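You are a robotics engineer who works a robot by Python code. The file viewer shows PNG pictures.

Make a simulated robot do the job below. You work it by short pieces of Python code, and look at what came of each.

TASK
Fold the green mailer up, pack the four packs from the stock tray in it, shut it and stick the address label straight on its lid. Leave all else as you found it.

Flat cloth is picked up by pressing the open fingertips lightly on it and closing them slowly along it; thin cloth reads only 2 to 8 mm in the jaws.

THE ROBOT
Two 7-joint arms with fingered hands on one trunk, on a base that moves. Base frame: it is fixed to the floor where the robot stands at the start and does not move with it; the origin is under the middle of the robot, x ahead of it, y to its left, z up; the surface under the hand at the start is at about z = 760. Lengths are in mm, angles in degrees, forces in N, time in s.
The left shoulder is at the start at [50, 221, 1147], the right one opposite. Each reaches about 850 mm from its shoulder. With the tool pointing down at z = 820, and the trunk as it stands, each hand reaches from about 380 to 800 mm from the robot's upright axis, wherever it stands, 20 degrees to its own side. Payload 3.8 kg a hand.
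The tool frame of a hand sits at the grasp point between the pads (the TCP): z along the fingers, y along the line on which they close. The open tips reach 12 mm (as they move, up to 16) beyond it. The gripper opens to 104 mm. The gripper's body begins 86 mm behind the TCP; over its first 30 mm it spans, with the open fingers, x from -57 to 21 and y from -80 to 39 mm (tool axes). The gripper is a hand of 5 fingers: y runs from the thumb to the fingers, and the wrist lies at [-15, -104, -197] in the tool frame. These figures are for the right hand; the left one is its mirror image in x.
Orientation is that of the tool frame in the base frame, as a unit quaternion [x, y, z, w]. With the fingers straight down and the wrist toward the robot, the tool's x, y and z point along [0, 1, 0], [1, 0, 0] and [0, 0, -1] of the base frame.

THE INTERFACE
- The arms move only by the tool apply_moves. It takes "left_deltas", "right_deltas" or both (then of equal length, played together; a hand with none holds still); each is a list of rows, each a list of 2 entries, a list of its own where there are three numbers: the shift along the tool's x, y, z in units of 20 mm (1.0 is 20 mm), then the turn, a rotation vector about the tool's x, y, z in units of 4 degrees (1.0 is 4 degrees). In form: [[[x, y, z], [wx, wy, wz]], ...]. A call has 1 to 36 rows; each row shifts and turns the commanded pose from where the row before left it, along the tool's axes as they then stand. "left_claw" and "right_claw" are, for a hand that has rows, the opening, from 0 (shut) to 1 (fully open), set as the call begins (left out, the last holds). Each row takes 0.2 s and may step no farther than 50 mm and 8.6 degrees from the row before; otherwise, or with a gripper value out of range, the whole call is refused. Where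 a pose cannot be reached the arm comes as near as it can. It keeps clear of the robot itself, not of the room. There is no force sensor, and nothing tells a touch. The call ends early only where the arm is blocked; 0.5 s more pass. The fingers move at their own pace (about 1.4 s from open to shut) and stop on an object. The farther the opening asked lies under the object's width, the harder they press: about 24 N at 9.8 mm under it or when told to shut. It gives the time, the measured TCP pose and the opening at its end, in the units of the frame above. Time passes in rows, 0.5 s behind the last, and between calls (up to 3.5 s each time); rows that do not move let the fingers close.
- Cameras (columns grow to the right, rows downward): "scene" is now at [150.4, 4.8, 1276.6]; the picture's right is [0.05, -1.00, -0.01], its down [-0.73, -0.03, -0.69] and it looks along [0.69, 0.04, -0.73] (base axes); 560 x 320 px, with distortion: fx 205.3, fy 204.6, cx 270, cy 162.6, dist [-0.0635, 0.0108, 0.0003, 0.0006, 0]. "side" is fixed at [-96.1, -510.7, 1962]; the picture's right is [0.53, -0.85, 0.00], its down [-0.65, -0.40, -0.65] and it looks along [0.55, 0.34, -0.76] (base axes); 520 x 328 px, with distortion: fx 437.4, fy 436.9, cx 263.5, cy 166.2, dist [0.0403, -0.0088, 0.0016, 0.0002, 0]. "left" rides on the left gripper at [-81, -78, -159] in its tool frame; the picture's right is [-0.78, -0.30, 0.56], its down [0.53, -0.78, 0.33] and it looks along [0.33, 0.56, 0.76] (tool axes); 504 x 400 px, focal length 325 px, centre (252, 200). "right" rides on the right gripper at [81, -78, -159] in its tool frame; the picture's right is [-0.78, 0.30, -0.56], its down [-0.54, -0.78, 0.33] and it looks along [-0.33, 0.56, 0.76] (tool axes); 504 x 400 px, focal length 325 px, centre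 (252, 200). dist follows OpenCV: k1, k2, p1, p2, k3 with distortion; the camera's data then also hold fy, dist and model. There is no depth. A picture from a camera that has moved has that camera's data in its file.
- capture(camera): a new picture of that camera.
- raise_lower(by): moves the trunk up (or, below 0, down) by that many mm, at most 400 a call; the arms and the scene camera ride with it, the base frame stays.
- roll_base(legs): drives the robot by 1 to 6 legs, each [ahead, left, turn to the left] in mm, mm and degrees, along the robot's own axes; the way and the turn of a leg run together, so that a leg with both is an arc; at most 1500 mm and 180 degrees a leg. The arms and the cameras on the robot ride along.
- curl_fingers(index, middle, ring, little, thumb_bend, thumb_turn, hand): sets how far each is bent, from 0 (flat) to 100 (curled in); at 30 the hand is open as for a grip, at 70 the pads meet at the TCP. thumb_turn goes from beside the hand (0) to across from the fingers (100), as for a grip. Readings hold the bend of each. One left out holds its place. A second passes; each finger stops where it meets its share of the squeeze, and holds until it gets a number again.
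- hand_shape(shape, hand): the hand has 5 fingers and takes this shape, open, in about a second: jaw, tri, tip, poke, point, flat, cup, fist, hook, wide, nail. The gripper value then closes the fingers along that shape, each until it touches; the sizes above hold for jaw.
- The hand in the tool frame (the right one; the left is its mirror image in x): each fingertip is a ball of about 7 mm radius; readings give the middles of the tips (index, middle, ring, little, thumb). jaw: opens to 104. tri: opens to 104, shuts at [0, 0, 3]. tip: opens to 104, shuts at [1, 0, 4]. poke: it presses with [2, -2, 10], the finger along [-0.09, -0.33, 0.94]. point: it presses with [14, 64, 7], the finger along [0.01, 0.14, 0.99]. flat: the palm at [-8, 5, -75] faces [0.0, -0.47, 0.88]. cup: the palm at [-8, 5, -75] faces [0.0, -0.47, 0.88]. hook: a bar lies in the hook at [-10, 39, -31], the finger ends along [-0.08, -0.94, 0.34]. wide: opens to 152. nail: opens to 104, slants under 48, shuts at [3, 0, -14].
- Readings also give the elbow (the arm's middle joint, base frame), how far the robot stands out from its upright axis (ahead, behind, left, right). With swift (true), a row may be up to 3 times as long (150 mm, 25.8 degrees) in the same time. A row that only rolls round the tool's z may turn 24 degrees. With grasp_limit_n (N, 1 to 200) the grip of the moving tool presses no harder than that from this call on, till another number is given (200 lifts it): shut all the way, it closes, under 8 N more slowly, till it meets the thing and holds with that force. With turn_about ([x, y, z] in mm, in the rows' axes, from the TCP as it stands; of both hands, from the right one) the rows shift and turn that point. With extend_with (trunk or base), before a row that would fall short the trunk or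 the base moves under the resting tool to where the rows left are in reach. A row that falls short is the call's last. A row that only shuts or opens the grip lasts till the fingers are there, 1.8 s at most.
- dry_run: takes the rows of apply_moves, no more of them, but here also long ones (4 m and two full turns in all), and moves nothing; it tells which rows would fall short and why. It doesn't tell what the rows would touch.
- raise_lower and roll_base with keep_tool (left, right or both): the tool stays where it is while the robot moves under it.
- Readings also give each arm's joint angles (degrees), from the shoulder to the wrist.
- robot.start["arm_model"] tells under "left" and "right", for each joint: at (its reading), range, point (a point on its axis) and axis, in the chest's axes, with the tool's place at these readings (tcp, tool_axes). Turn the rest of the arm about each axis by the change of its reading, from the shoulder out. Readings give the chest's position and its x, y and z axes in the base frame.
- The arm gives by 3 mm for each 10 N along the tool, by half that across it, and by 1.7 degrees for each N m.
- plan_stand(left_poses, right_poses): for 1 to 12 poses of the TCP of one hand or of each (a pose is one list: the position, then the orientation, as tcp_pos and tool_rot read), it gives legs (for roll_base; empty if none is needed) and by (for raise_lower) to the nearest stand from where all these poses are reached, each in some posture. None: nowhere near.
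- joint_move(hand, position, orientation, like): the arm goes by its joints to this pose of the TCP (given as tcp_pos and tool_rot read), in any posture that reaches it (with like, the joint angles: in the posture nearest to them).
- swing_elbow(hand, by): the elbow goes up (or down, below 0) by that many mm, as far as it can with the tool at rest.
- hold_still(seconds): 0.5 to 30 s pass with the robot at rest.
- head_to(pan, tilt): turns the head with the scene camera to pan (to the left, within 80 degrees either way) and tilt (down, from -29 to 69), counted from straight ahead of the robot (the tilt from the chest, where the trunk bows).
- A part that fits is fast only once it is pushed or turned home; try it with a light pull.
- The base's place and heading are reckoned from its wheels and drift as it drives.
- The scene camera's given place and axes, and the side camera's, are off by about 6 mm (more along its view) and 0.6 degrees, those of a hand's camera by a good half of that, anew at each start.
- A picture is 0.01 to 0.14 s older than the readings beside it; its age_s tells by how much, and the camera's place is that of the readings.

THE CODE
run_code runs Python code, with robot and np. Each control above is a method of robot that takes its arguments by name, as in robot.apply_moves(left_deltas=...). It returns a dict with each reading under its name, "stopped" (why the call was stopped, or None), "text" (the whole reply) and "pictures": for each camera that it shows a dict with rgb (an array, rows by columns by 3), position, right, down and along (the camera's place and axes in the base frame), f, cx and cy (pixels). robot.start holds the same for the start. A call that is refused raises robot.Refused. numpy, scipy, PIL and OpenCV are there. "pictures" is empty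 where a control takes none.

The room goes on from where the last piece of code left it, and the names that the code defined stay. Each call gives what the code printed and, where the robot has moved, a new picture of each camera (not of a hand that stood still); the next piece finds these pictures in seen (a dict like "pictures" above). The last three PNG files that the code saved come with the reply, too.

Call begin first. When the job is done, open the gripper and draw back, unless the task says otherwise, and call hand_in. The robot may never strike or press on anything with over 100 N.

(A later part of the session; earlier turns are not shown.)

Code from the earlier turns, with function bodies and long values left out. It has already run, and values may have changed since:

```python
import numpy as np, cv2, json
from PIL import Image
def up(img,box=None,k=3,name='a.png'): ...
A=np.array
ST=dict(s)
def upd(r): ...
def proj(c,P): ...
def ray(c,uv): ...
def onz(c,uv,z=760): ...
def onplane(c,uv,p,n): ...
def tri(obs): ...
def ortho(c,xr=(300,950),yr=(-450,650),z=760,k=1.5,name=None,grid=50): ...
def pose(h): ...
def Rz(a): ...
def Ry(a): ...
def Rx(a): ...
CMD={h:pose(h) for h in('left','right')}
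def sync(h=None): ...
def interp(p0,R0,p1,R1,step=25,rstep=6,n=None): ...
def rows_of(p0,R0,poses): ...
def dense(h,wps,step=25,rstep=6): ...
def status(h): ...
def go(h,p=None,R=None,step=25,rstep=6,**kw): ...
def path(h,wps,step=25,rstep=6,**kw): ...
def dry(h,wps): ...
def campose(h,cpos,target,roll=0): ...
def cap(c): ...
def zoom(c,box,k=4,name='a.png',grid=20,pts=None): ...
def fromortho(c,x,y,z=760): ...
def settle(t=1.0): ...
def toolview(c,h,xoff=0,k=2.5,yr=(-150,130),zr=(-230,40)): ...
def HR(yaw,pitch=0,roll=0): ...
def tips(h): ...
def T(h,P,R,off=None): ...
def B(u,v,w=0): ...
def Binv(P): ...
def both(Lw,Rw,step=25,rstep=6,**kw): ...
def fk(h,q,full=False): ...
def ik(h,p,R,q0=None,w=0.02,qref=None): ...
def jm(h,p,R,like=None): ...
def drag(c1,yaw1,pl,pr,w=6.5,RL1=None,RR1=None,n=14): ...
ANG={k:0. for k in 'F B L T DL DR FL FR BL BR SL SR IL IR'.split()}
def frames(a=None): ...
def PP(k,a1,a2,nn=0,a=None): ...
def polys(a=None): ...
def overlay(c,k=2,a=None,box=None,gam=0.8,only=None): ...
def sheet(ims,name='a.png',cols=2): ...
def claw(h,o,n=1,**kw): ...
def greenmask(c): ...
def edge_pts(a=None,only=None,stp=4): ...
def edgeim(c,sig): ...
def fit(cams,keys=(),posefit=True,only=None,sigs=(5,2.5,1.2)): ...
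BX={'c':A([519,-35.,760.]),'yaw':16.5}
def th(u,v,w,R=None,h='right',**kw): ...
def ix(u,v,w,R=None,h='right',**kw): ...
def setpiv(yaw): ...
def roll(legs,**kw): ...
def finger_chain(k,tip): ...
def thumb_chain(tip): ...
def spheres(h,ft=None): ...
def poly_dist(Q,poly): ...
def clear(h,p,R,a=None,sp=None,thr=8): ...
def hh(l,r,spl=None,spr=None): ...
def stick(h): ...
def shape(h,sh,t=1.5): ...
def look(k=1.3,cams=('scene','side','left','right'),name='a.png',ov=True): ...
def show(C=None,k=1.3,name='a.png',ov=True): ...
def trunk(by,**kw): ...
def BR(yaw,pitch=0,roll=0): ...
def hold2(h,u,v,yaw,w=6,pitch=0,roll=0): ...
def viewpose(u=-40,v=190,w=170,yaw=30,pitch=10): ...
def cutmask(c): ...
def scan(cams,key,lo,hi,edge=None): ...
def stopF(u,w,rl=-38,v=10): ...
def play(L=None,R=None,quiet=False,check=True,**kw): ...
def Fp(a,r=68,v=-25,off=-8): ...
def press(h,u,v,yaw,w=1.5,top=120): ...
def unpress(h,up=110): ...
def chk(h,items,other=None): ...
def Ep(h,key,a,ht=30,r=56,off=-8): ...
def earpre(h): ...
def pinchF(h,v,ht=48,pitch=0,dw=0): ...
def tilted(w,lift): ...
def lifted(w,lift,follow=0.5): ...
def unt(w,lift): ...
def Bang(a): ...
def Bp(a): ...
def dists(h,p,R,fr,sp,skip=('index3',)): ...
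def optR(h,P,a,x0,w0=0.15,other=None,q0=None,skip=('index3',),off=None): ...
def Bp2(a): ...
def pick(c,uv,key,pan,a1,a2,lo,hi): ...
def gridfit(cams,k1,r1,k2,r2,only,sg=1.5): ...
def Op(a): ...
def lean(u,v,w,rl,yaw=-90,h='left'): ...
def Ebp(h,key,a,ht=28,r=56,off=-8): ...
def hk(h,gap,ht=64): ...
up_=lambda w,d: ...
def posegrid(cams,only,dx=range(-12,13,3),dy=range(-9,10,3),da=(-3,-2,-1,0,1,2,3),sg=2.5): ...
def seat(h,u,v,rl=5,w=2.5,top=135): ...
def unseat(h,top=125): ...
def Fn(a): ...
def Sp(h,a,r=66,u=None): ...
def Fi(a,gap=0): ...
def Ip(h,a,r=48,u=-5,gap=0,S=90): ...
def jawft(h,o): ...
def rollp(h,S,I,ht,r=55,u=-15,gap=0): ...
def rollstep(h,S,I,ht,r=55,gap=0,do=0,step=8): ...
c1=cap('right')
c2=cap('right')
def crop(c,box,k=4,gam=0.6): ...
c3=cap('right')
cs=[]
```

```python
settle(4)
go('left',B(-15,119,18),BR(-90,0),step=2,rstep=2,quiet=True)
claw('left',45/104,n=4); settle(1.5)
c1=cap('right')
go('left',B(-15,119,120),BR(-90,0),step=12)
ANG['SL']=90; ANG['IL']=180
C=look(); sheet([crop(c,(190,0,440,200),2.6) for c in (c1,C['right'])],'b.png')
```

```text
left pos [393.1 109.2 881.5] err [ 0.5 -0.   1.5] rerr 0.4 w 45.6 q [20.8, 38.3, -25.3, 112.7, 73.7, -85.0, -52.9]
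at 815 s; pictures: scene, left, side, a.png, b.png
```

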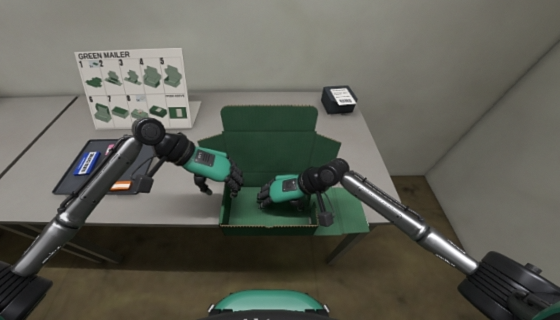

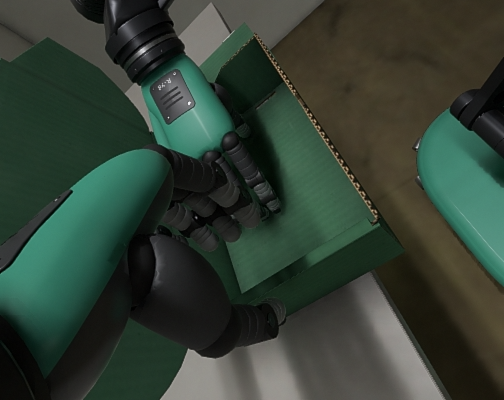

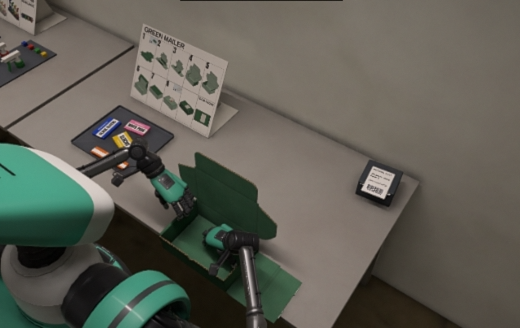

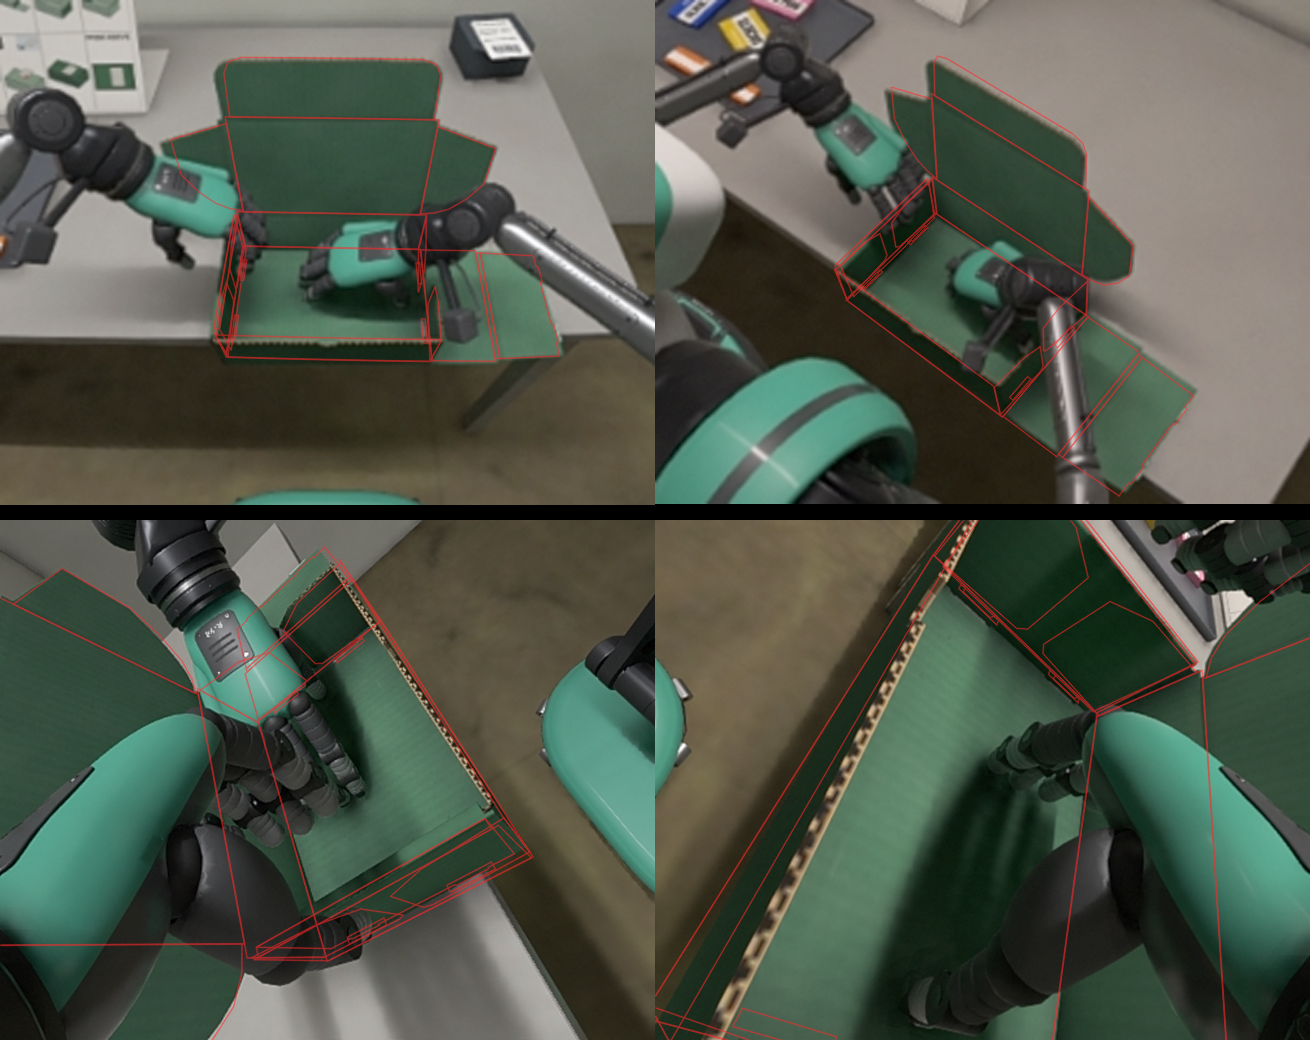

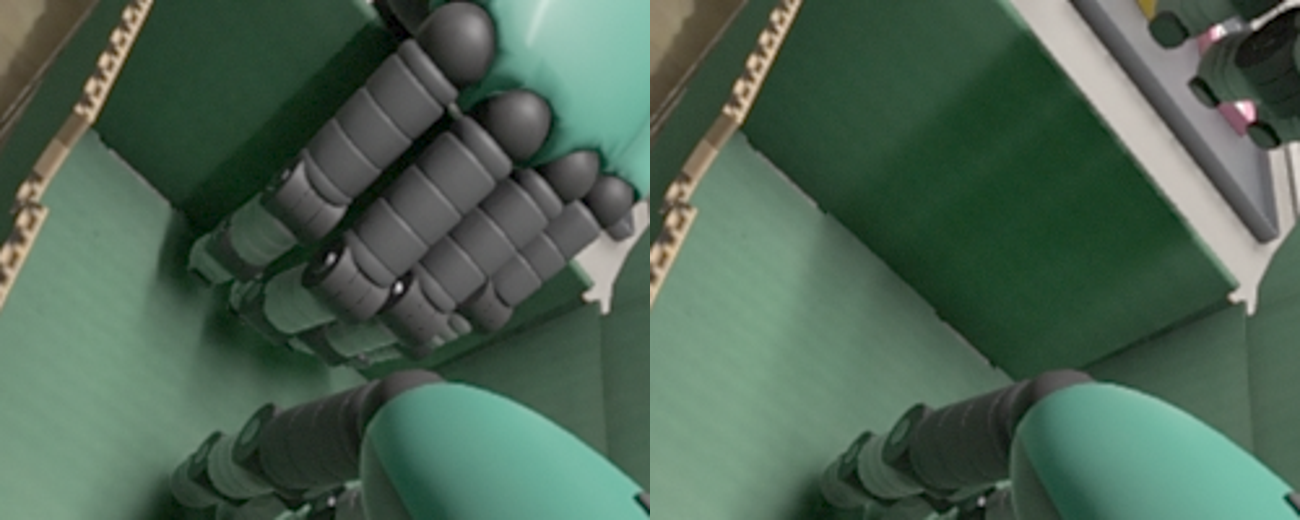

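```python
go('left',B(-25,150,150),BR(-80,5),quiet=True,left_claw=1.0)
unseat('right')
go('right',B(-25,-150,150),BR(80,5),quiet=True)
settle(1)
C=look()
ANG['B']=90; ANG['F']=90
fit([C['left'],C['right']],keys=['B','L','F','BR','FR'],sigs=(2.5,1.2))
show()
```

```text
fit [396.5 -14.5 760. ] -3.87 {'B': 88.6, 'L': -3.6, 'F': 89.8, 'BR': 94.8, 'FR': 89.6}
at 824 s; pictures: scene, right, left, side, a.png
```

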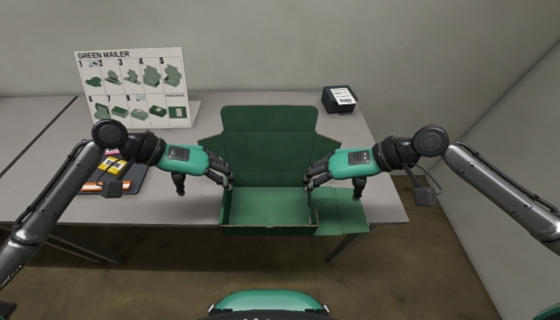

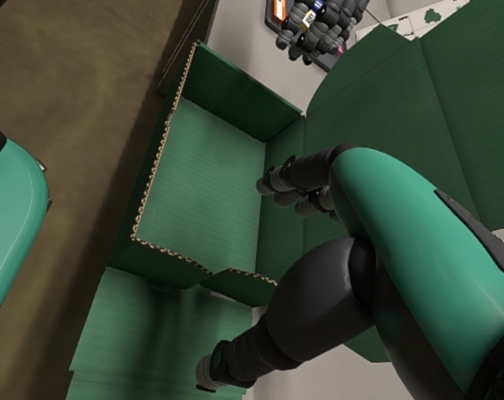

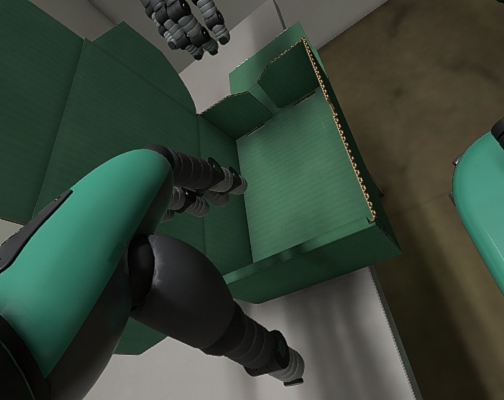

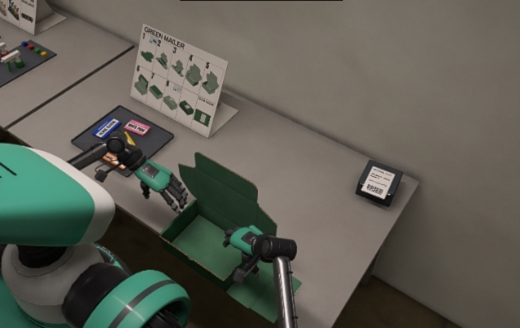

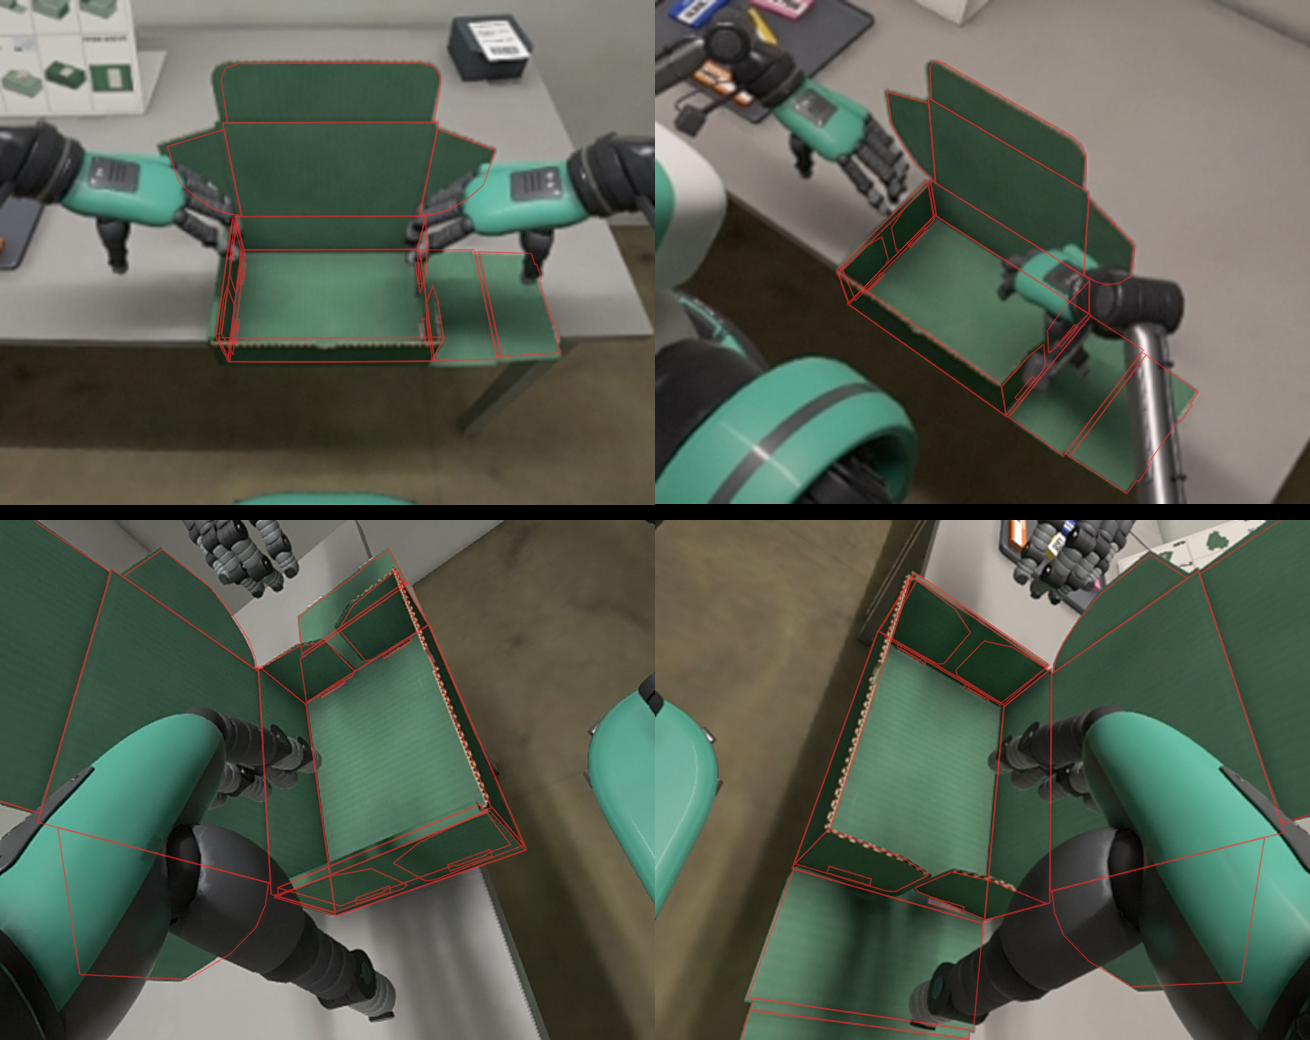

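```python
print(clear('left',*lean(0,40,9,5,-90,'left')))
stick('right')
undR=[T('right',B(-100,-200,115),BR(65,5)),T('right',B(-125,-200,40),BR(55,22)),T('right',B(-105,-200,-18),BR(45,32)),T('right',B(-66,-193,-18),BR(45,32))]
for w in undR: print(clear('right',*w))
for a in (0,16,32,48,64,90): print(a,clear('right',*Sp('right',a),{'SR':a}))
d=dry('right',undR+[Sp('right',a) for a in range(0,91,10)]+[Ip('right',0,gap=10)]+[Ip('right',a) for a in range(0,136,15)])
```

```text
{'floor': ('thumb3', -0.8), 'table': ('thumb3', 1.2)}
right [[12.7, 95.3, -25.3], [-9.5, -7.7, -56.8], [-25.5, -10.0, -62.7], [-37.8, -9.8, -65.8], [18.5, 30.9, -26.4]]
{}
{}
{}
{'SR': ('index2', 0.3), 'PR': ('index2', -0.3), 'IR': ('index2', -0.2)}
0 {'SR': ('index2', -7.4), 'PR': ('index2', -5.3), 'IR': ('index2', -2.3)}
16 {'SR': ('index2', -6.6), 'PR': ('index2', -6.8), 'IR': ('index2', -5.4)}
32 {'SR': ('index2', -3.4), 'PR': ('index2', -3.4), 'IR': ('index2', -2.9)}
48 {'SR': ('index2', -0.0), 'PR': ('index2', -0.3), 'IR': ('index2', 0.6)}
64 {'SR': ('index3', -0.0), 'PR': ('index3', 2.3), 'IR': ('index2', 3.2)}
90 {'FR': ('index3', 3.1), 'SR': ('index3', -0.0), 'PR': ('index3', 4.9), 'IR': ('index2', 7.3)}
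every row is in reach
right fingertips at the last pose, as now bent (base frame): [[386.0, -95.0, 814.0], [399.0, -157.0, 904.0], [414.0, -158.0, 910.0], [426.0, -158.0, 913.0], [373.0, -143.0, 856.0]]
at 831 s; pictures: scene, right, side
```

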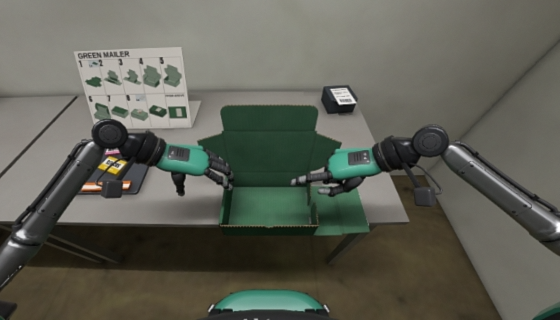

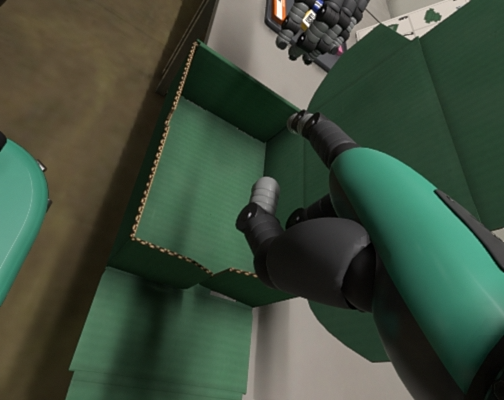

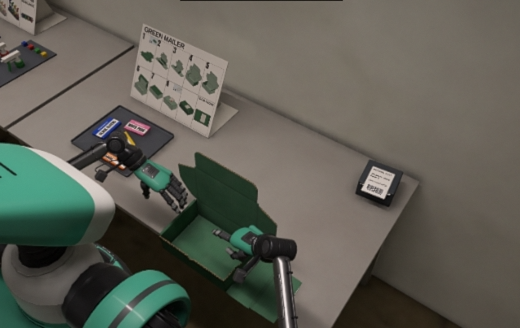

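```python
path('right',undR[:2],quiet=True)
seat('left',0,38,w=2.0)
path('right',undR[2:],step=15)
path('right',[Sp('right',a) for a in (0,8,16,24,32,40,48)],step=10)
ANG['SR']=44
C=look()
```

```text
left pos [403.5  21.4 771.3] err [ 1.4 -2.   6.7] rerr 0.9 w 101.4 q [18.7, 26.6, -37.8, 99.6, 57.1, -66.3, -54.8]
[[1.6, -22.1, 9.3], [18.6, -22.2, 9.4], [1.4, 96.5, 8.5]]
right pos [ 276.1 -255.8  670.5] err [0.9 0.7 0.5] rerr 0.6 w 51.0 q [-28.1, 19.9, 10.7, 86.1, 113.0, -53.5, -114.4]
right pos [ 309.7 -259.9  744. ] err [ 1.3  0.2 -0.8] rerr 0.4 w 54.3 q [-24.6, 38.5, 5.2, 100.0, 103.1, -54.6, -90.6]
at 844 s; pictures: scene, right, left, side, a.png
```

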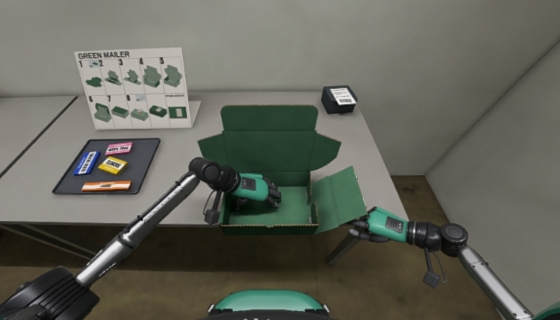

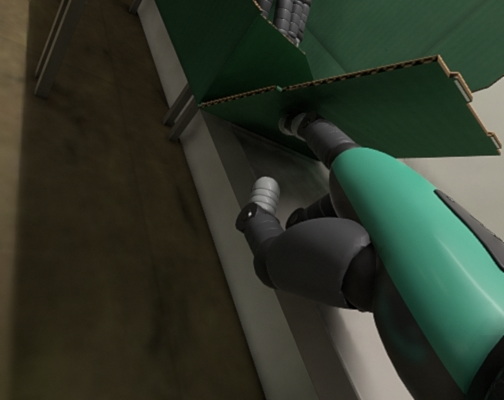

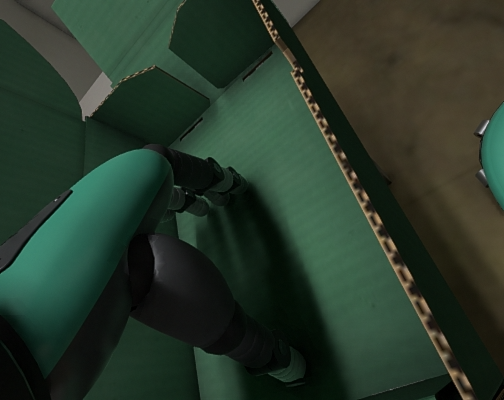

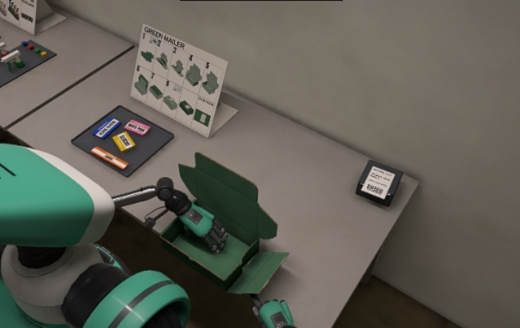

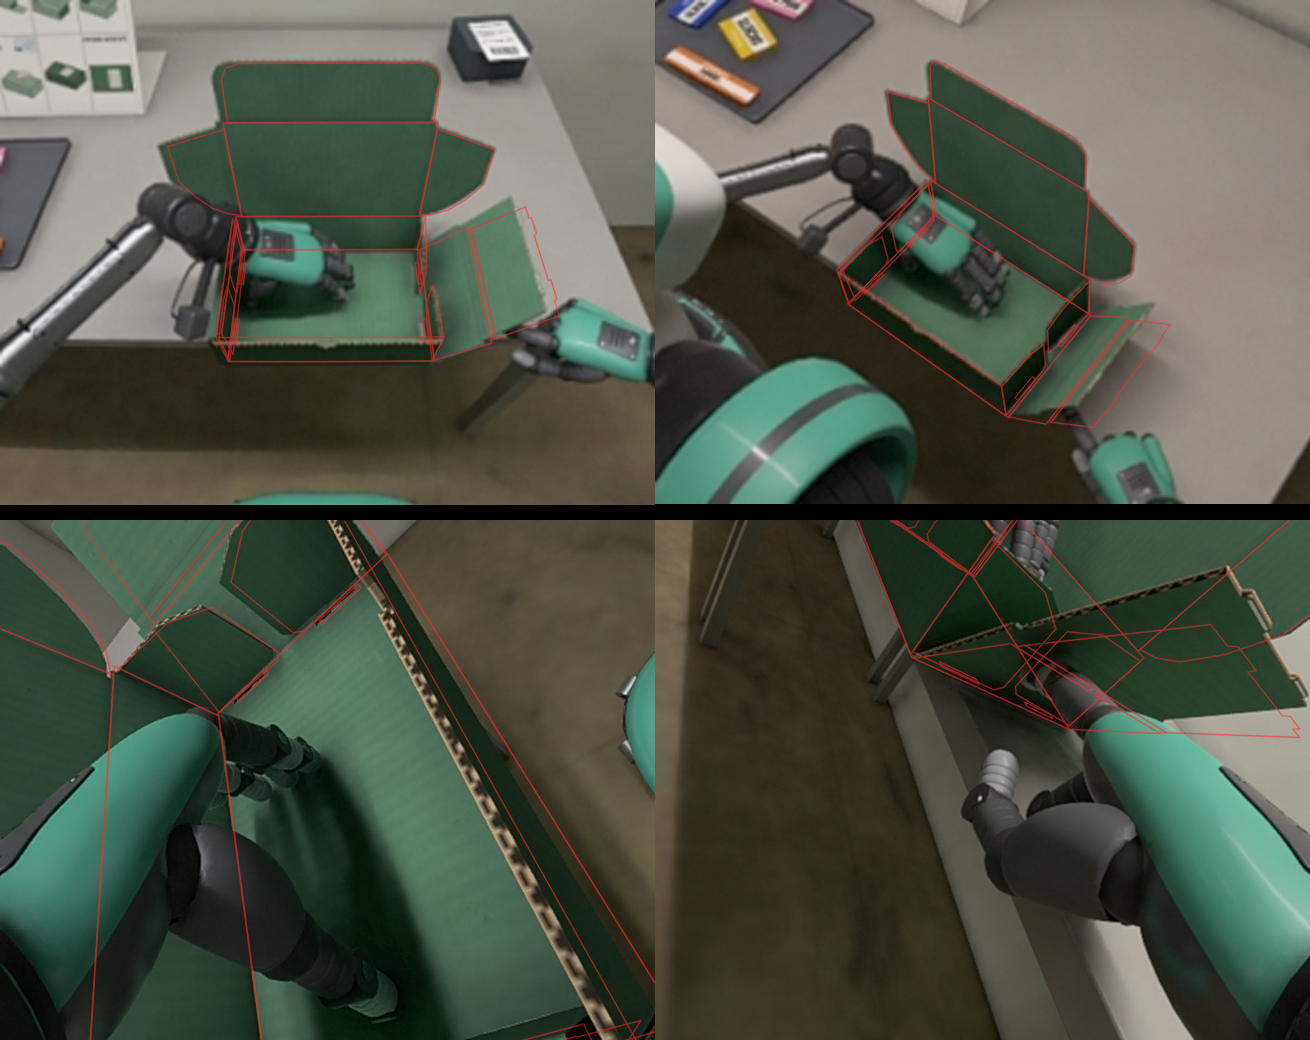

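```python
path('right',[Sp('right',a) for a in (56,64,72,80,86,90)],step=10)
settle(3); c1=cap('left')
p,R=CMD['right']
path('right',[(p+Rz(BX['yaw']).apply([0,-8,0]),R),Ip('right',0,gap=14),Ip('right',0)]+[Ip('right',a) for a in (15,30,45,60)],step=10)
ANG['SR']=90; ANG['IR']=56
C=look(); print(Binv(tips('right'))[0].round(1))
sheet([crop(c,(20,0,330,220),2.1) for c in (c1,C['left'])],'b.png')
```

```text
right pos [ 362.8 -240.8  793.5] err [ 0.2 -0.1  0. ] rerr 0.4 w 48.8 q [2.8, 48.9, -14.4, 102.3, 85.9, -68.7, -70.8]
right pos [ 383.2 -196.9  860.5] err [-0.1  0.9  2. ] rerr 0.8 w 52.6 q [19.3, 47.2, -24.9, 110.0, 76.0, -80.0, -54.0]
[ -1.8 -82.8 121. ]
at 854 s; pictures: scene, right, left, side, a.png, b.png
```

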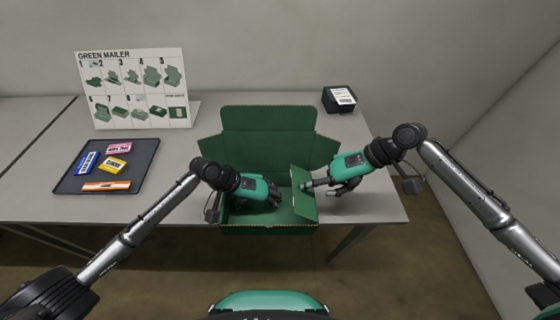

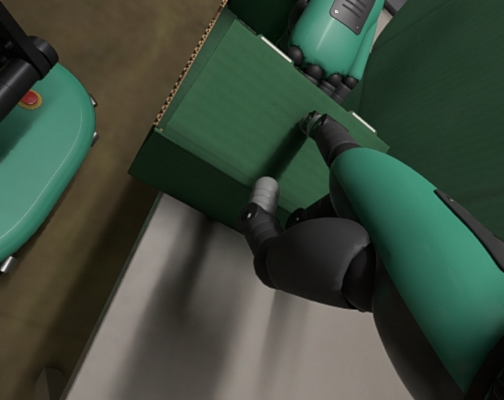

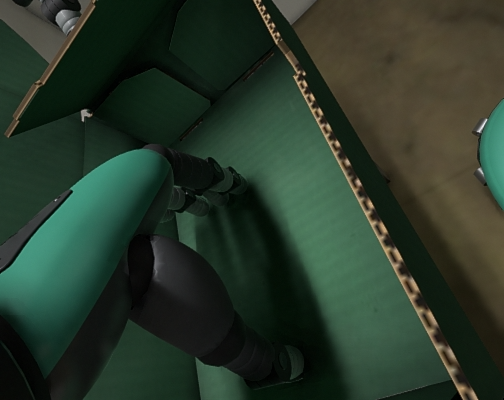

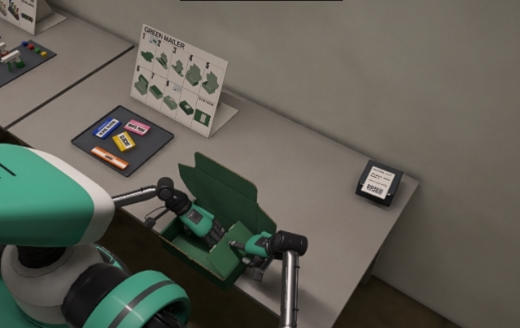

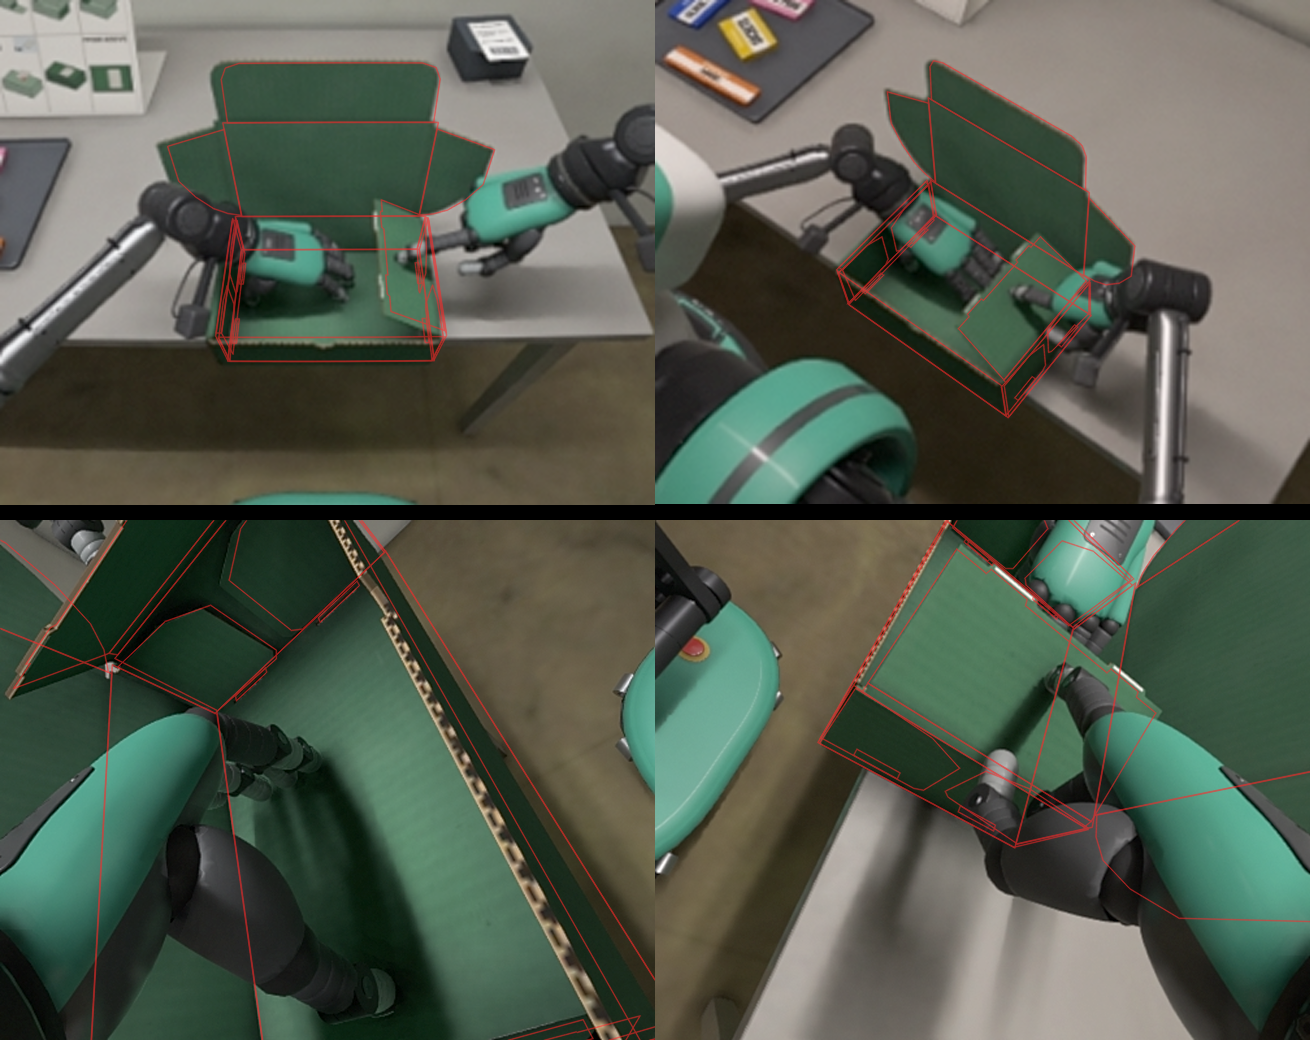

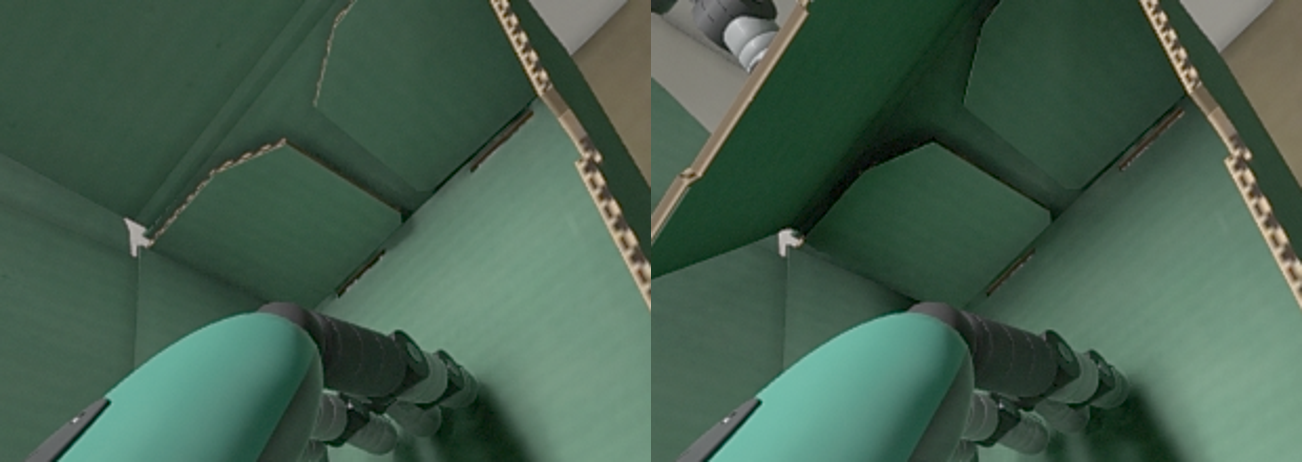

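```python
path('right',[Ip('right',a,u=-8) for a in (75,90,100,110,118)],step=8)
c1=cap('right'); c2=cap('left'); ANG['IR']=108
sheet([overlay(c1,1.3),overlay(c2,1.3)],'a.png'); print(Binv(tips('right'))[0].round(1))
```

```text
right pos [ 380.9 -183.5  854.4] err [-0.4  1.4  1.5] rerr 0.5 w 54.5 q [33.8, 38.8, -43.2, 110.2, 53.5, -97.2, -37.5]
[ -7.5 -67.5  70.5]
at 858 s; pictures: scene, right, side, a.png
```

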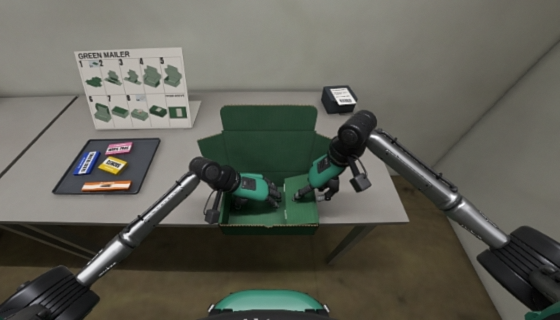

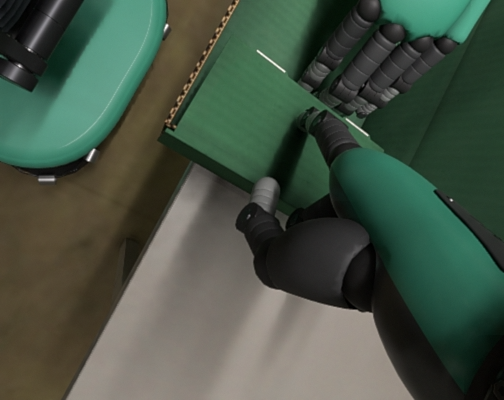

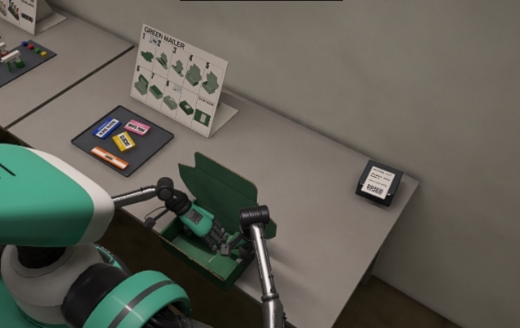

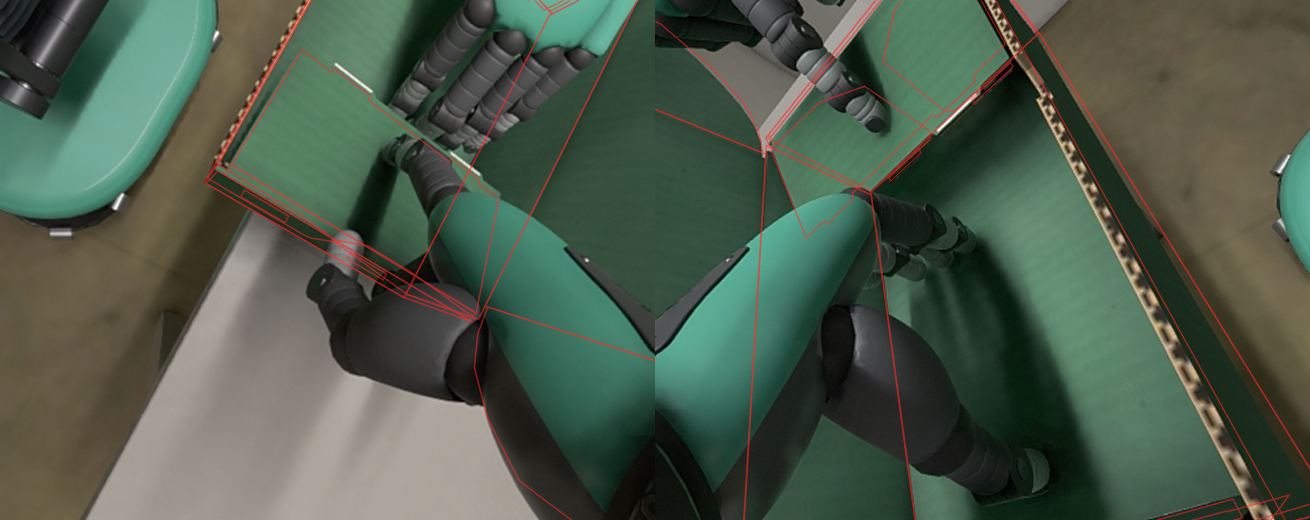

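```python
path('right',[Ip('right',a,r=44,u=-8) for a in (126,134,138)],step=6)
settle(6)
path('right',[Ip('right',a,r=46,u=-10) for a in (130,118,105,90,75)]+[T('right',B(-20,-120,160),BR(85,-5)),T('right',B(-25,-135,215),BR(85,-10))],step=10)
shape('right','jaw')
C=look()
gridfit([C['left'],C['right']],'SR',range(50,96,1),'IR',range(60,140,2),only=['SR','IR','PR'])
show()
```

```text
right pos [ 382.7 -187.3  858.9] err [1.  1.4 1.5] rerr 1.0 w 50.0 q [38.9, 34.8, -49.4, 107.6, 47.1, -105.0, -34.0]
right pos [ 359.2 -245.9  967.9] err [-0.7  0.6  1.3] rerr 0.5 w 50.8 q [24.3, 58.7, -16.5, 119.6, 87.5, -91.0, -46.2]
right jaw [[5.8, 57.8, 2.9], [-10.1, 59.5, 4.0], [-27.1, 59.0, -0.3], [-43.5, 57.0, -19.1], [-0.7, -59.5, 0.9]]
[(np.float32(1.313), 95, 106), (np.float32(1.311), 95, 104), (np.float32(1.295), 94, 106)]
at 875 s; pictures: scene, right, side, a.png
```

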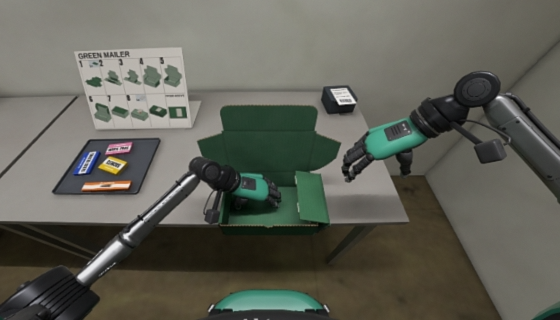

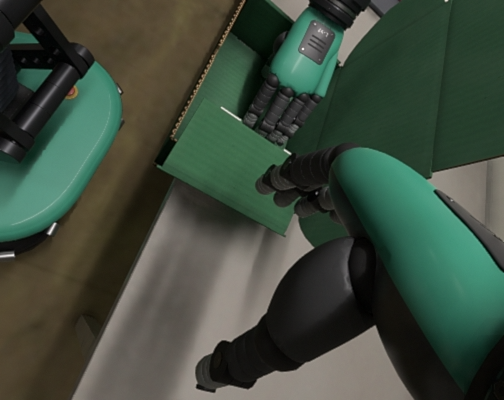

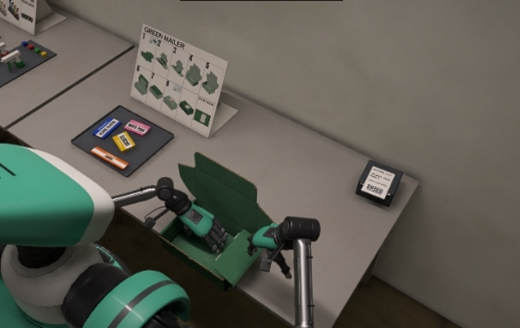

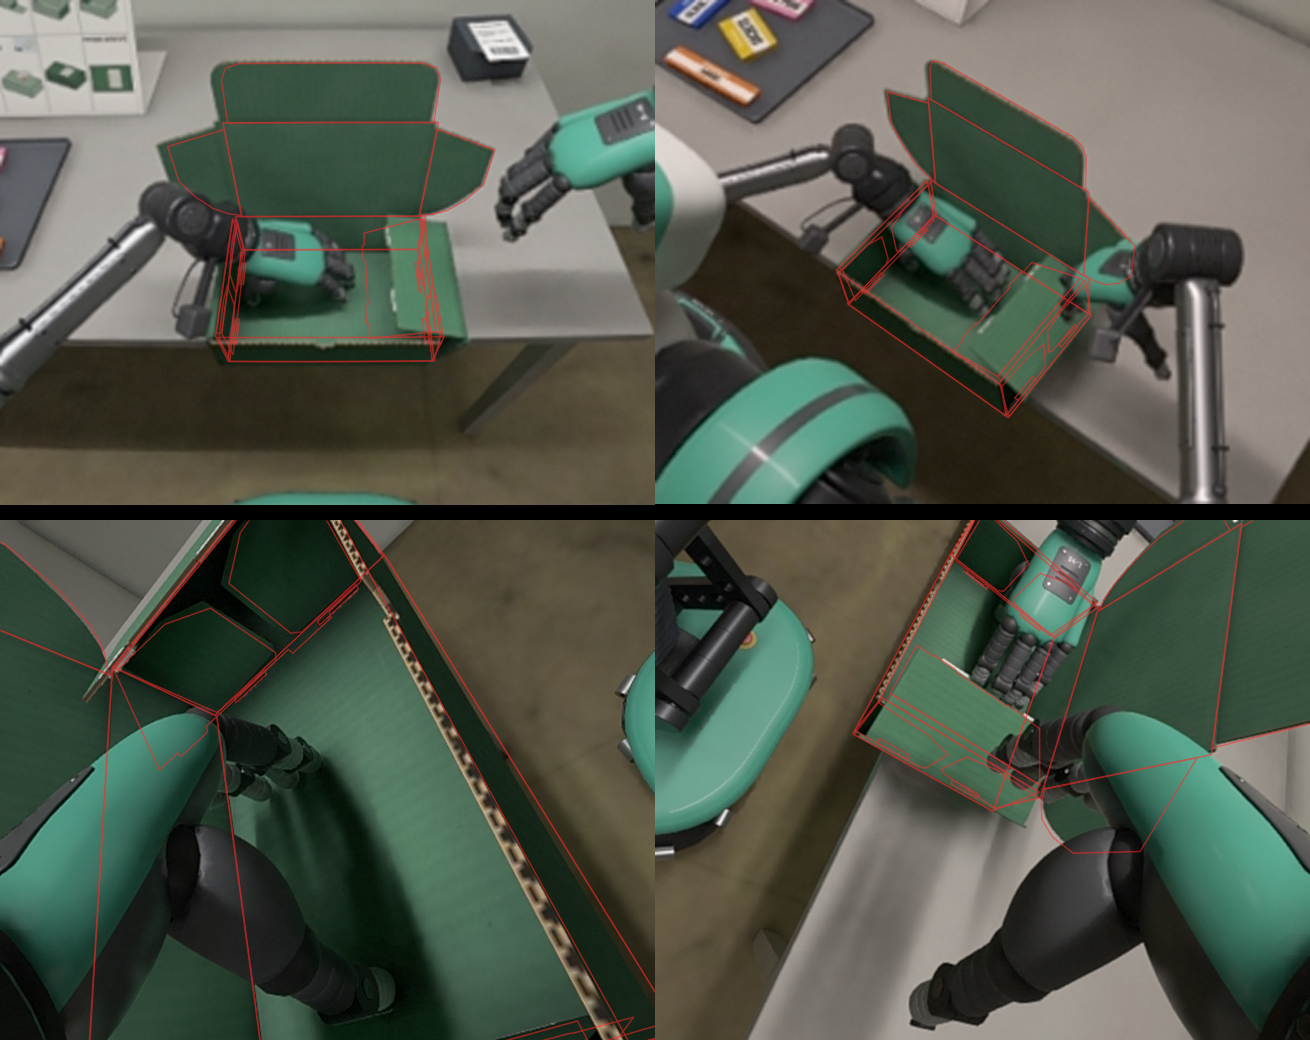

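```python
gridfit([C['left'],C['right'],C['side']],'SR',range(55,82,1),'IR',range(80,120,2),only=['SR','IR','PR'])
S0,I0=ANG['SR'],ANG['IR']
assert 63<S0<76
w,o,a=rollp('right',S0,I0,62,58,gap=5)
path('right',[up_(w,60),w],step=15,right_claw=o/104,grasp_limit_n=20)
for S,I,ht,r,g in [(80,I0,62,58,0),(90,102,60,57,0),(90,115,50,57,0),(90,130,38,60,0),(90,145,26,63,0)]: rollstep('right',S,I,ht,r,g)
ANG['SR']=90;ANG['IR']=145
C=look()
```

```text
[(np.float32(2.164), 69, 98), (np.float32(2.15), 69, 100), (np.float32(2.144), 68, 100)]
right pos [ 372.2 -144.2  843.5] err [-0.5  0.7  1. ] rerr 0.6 w 65.0 q [6.5, 33.2, -11.3, 90.3, 109.6, -80.3, -91.3]
80 98.0 o 60 -> 59.9 [[-21.0, -78.0, 95.0], [-5.0, -77.0, 94.0], [-15.0, -146.0, 62.0]]
90 102 o 58 -> 60.8 [[-21.0, -64.0, 80.0], [-4.0, -62.0, 80.0], [-15.0, -135.0, 62.0]]
90 115 o 56 -> 47.2 [[-21.0, -71.0, 67.0], [-5.0, -69.0, 67.0], [-15.0, -131.0, 56.0]]
90 130 o 51 -> 50.4 [[-21.0, -69.0, 51.0], [-4.0, -68.0, 53.0], [-16.0, -134.0, 42.0]]
90 145 o 43 -> 41.1 [[-22.0, -78.0, 35.0], [-5.0, -77.0, 35.0], [-16.0, -131.0, 29.0]]
at 886 s; pictures: scene, right, side, a.png
```

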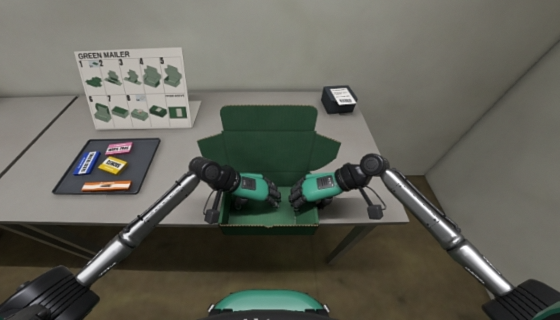

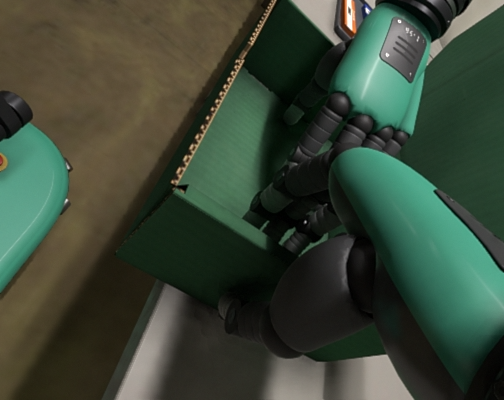

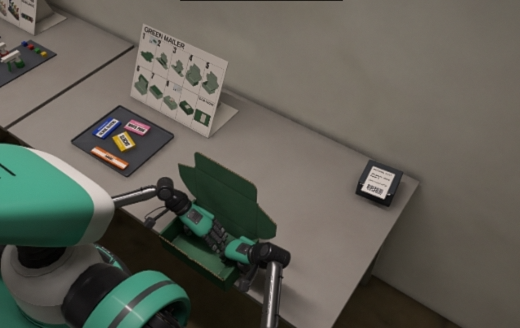

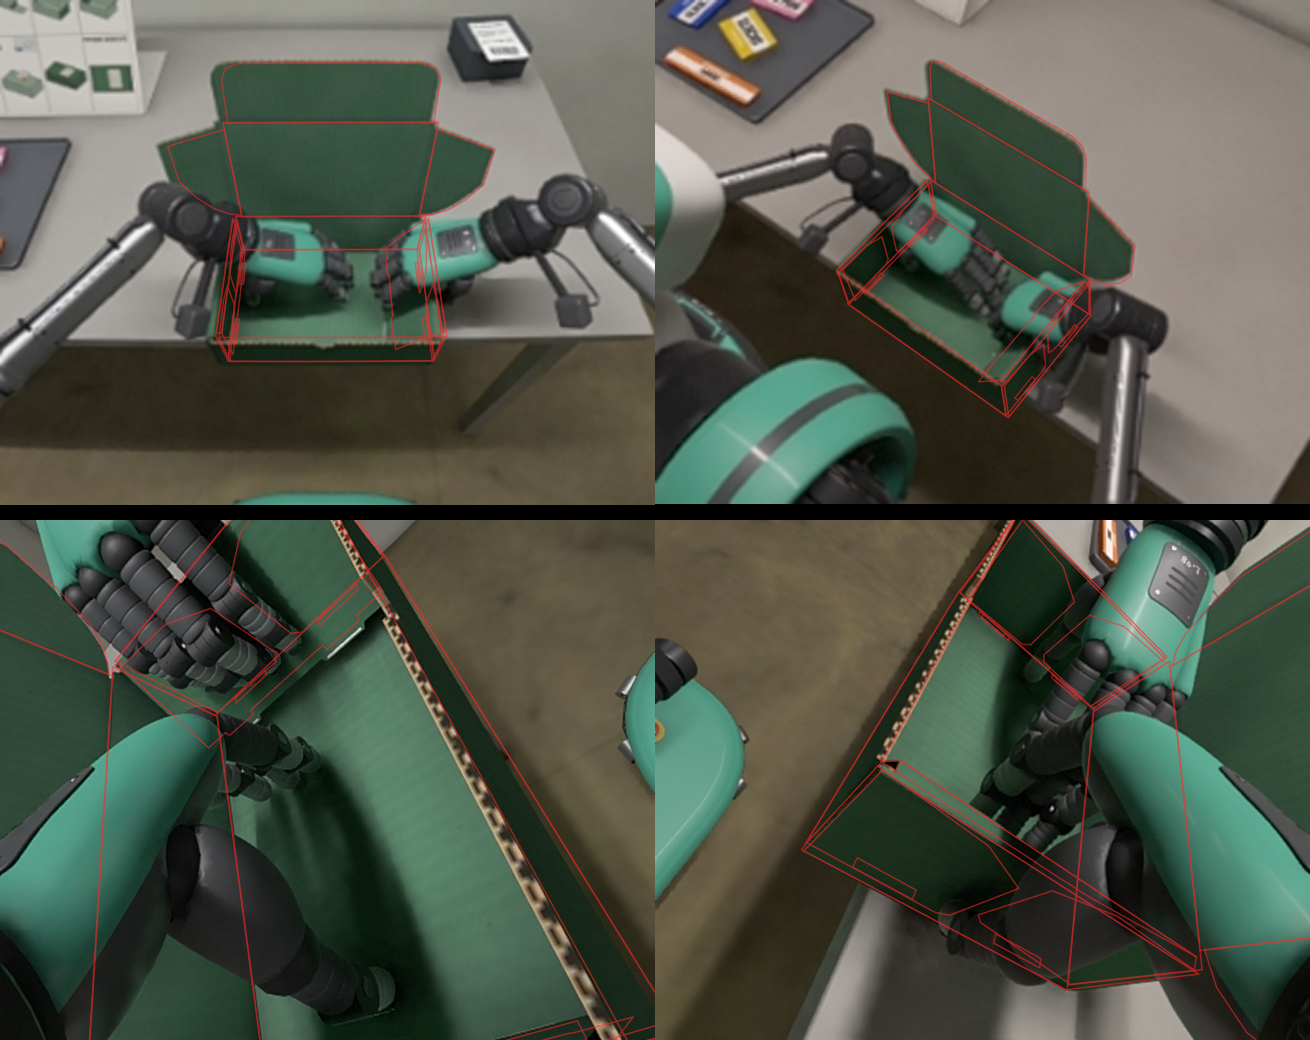

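```python
go('right',B(-15,-111,19),BR(90,7),step=3,right_claw=38/104,grasp_limit_n=200); print(Binv(tips('right')).round()[[0,1,2,4]].tolist())
go('right',B(-15,-115,17),BR(90,5),step=3)
claw('right',0,n=6); settle(1); status('right'); print(Binv(tips('right')).round()[[0,1,2,4]].tolist()); cs=[cap('left')]
for pt,dz in ((10,1),(14,2),(17,2)):
    go('right',B(-15,-118,17+dz),BR(90,pt),step=2,rstep=2); settle(1); print(ST['right_width'],Binv(tips('right')).round()[[0,1,2,4]].tolist()); cs.append(cap('left'))
sheet([crop(c,(64,0,314,200),2.6) for c in cs],'b.png')
```

```text
right pos [ 374.5 -122.5  781.6] err [0.4 1.7 2.6] rerr 0.5 w 38.8 q [14.0, 36.4, -28.9, 99.7, 77.1, -70.7, -68.8]
[[-20.0, -82.0, 21.0], [-4.0, -81.0, 21.0], [13.0, -83.0, 25.0], [-15.0, -136.0, 15.0]]
right pos [ 373.6 -126.6  779.9] err [-0.2  1.6  2.9] rerr 0.4 w 39.1 q [14.6, 36.8, -29.8, 100.3, 75.0, -71.0, -67.2]
right pos [ 373.3 -128.7  778.7] err [-0.5 -0.5  1.7] rerr 0.4 w 25.8 q [14.5, 36.9, -29.7, 100.1, 75.1, -71.1, -67.4]
[[-22.0, -95.0, 19.0], [-5.0, -93.0, 17.0], [12.0, -95.0, 21.0], [-16.0, -130.0, 16.0]]
right pos [ 372.5 -131.7  778. ] err [-1.1 -0.5  0. ] rerr 0.3 w 24.4 q [12.7, 36.9, -27.1, 97.9, 80.7, -70.5, -72.7]
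21.1 [[-23.0, -100.0, 17.0], [-5.0, -99.0, 18.0], [10.0, -102.0, 21.0], [-16.0, -130.0, 14.0]]
right pos [ 372.2 -132.4  777.3] err [-1.4 -1.2 -1.7] rerr 0.7 w 20.1 q [11.7, 36.4, -25.3, 96.0, 85.0, -70.6, -76.8]
19.5 [[-24.0, -102.0, 18.0], [-5.0, -102.0, 20.0], [11.0, -102.0, 21.0], [-17.0, -128.0, 13.0]]
right pos [ 372.9 -133.   778. ] err [-0.7 -1.8 -1. ] rerr 1.3 w 19.0 q [11.1, 36.0, -24.3, 94.7, 87.6, -71.0, -79.4]
18.6 [[-21.0, -103.0, 20.0], [-4.0, -103.0, 21.0], [11.0, -104.0, 23.0], [-15.0, -129.0, 13.0]]
at 900 s; pictures: scene, right, side, b.png
```

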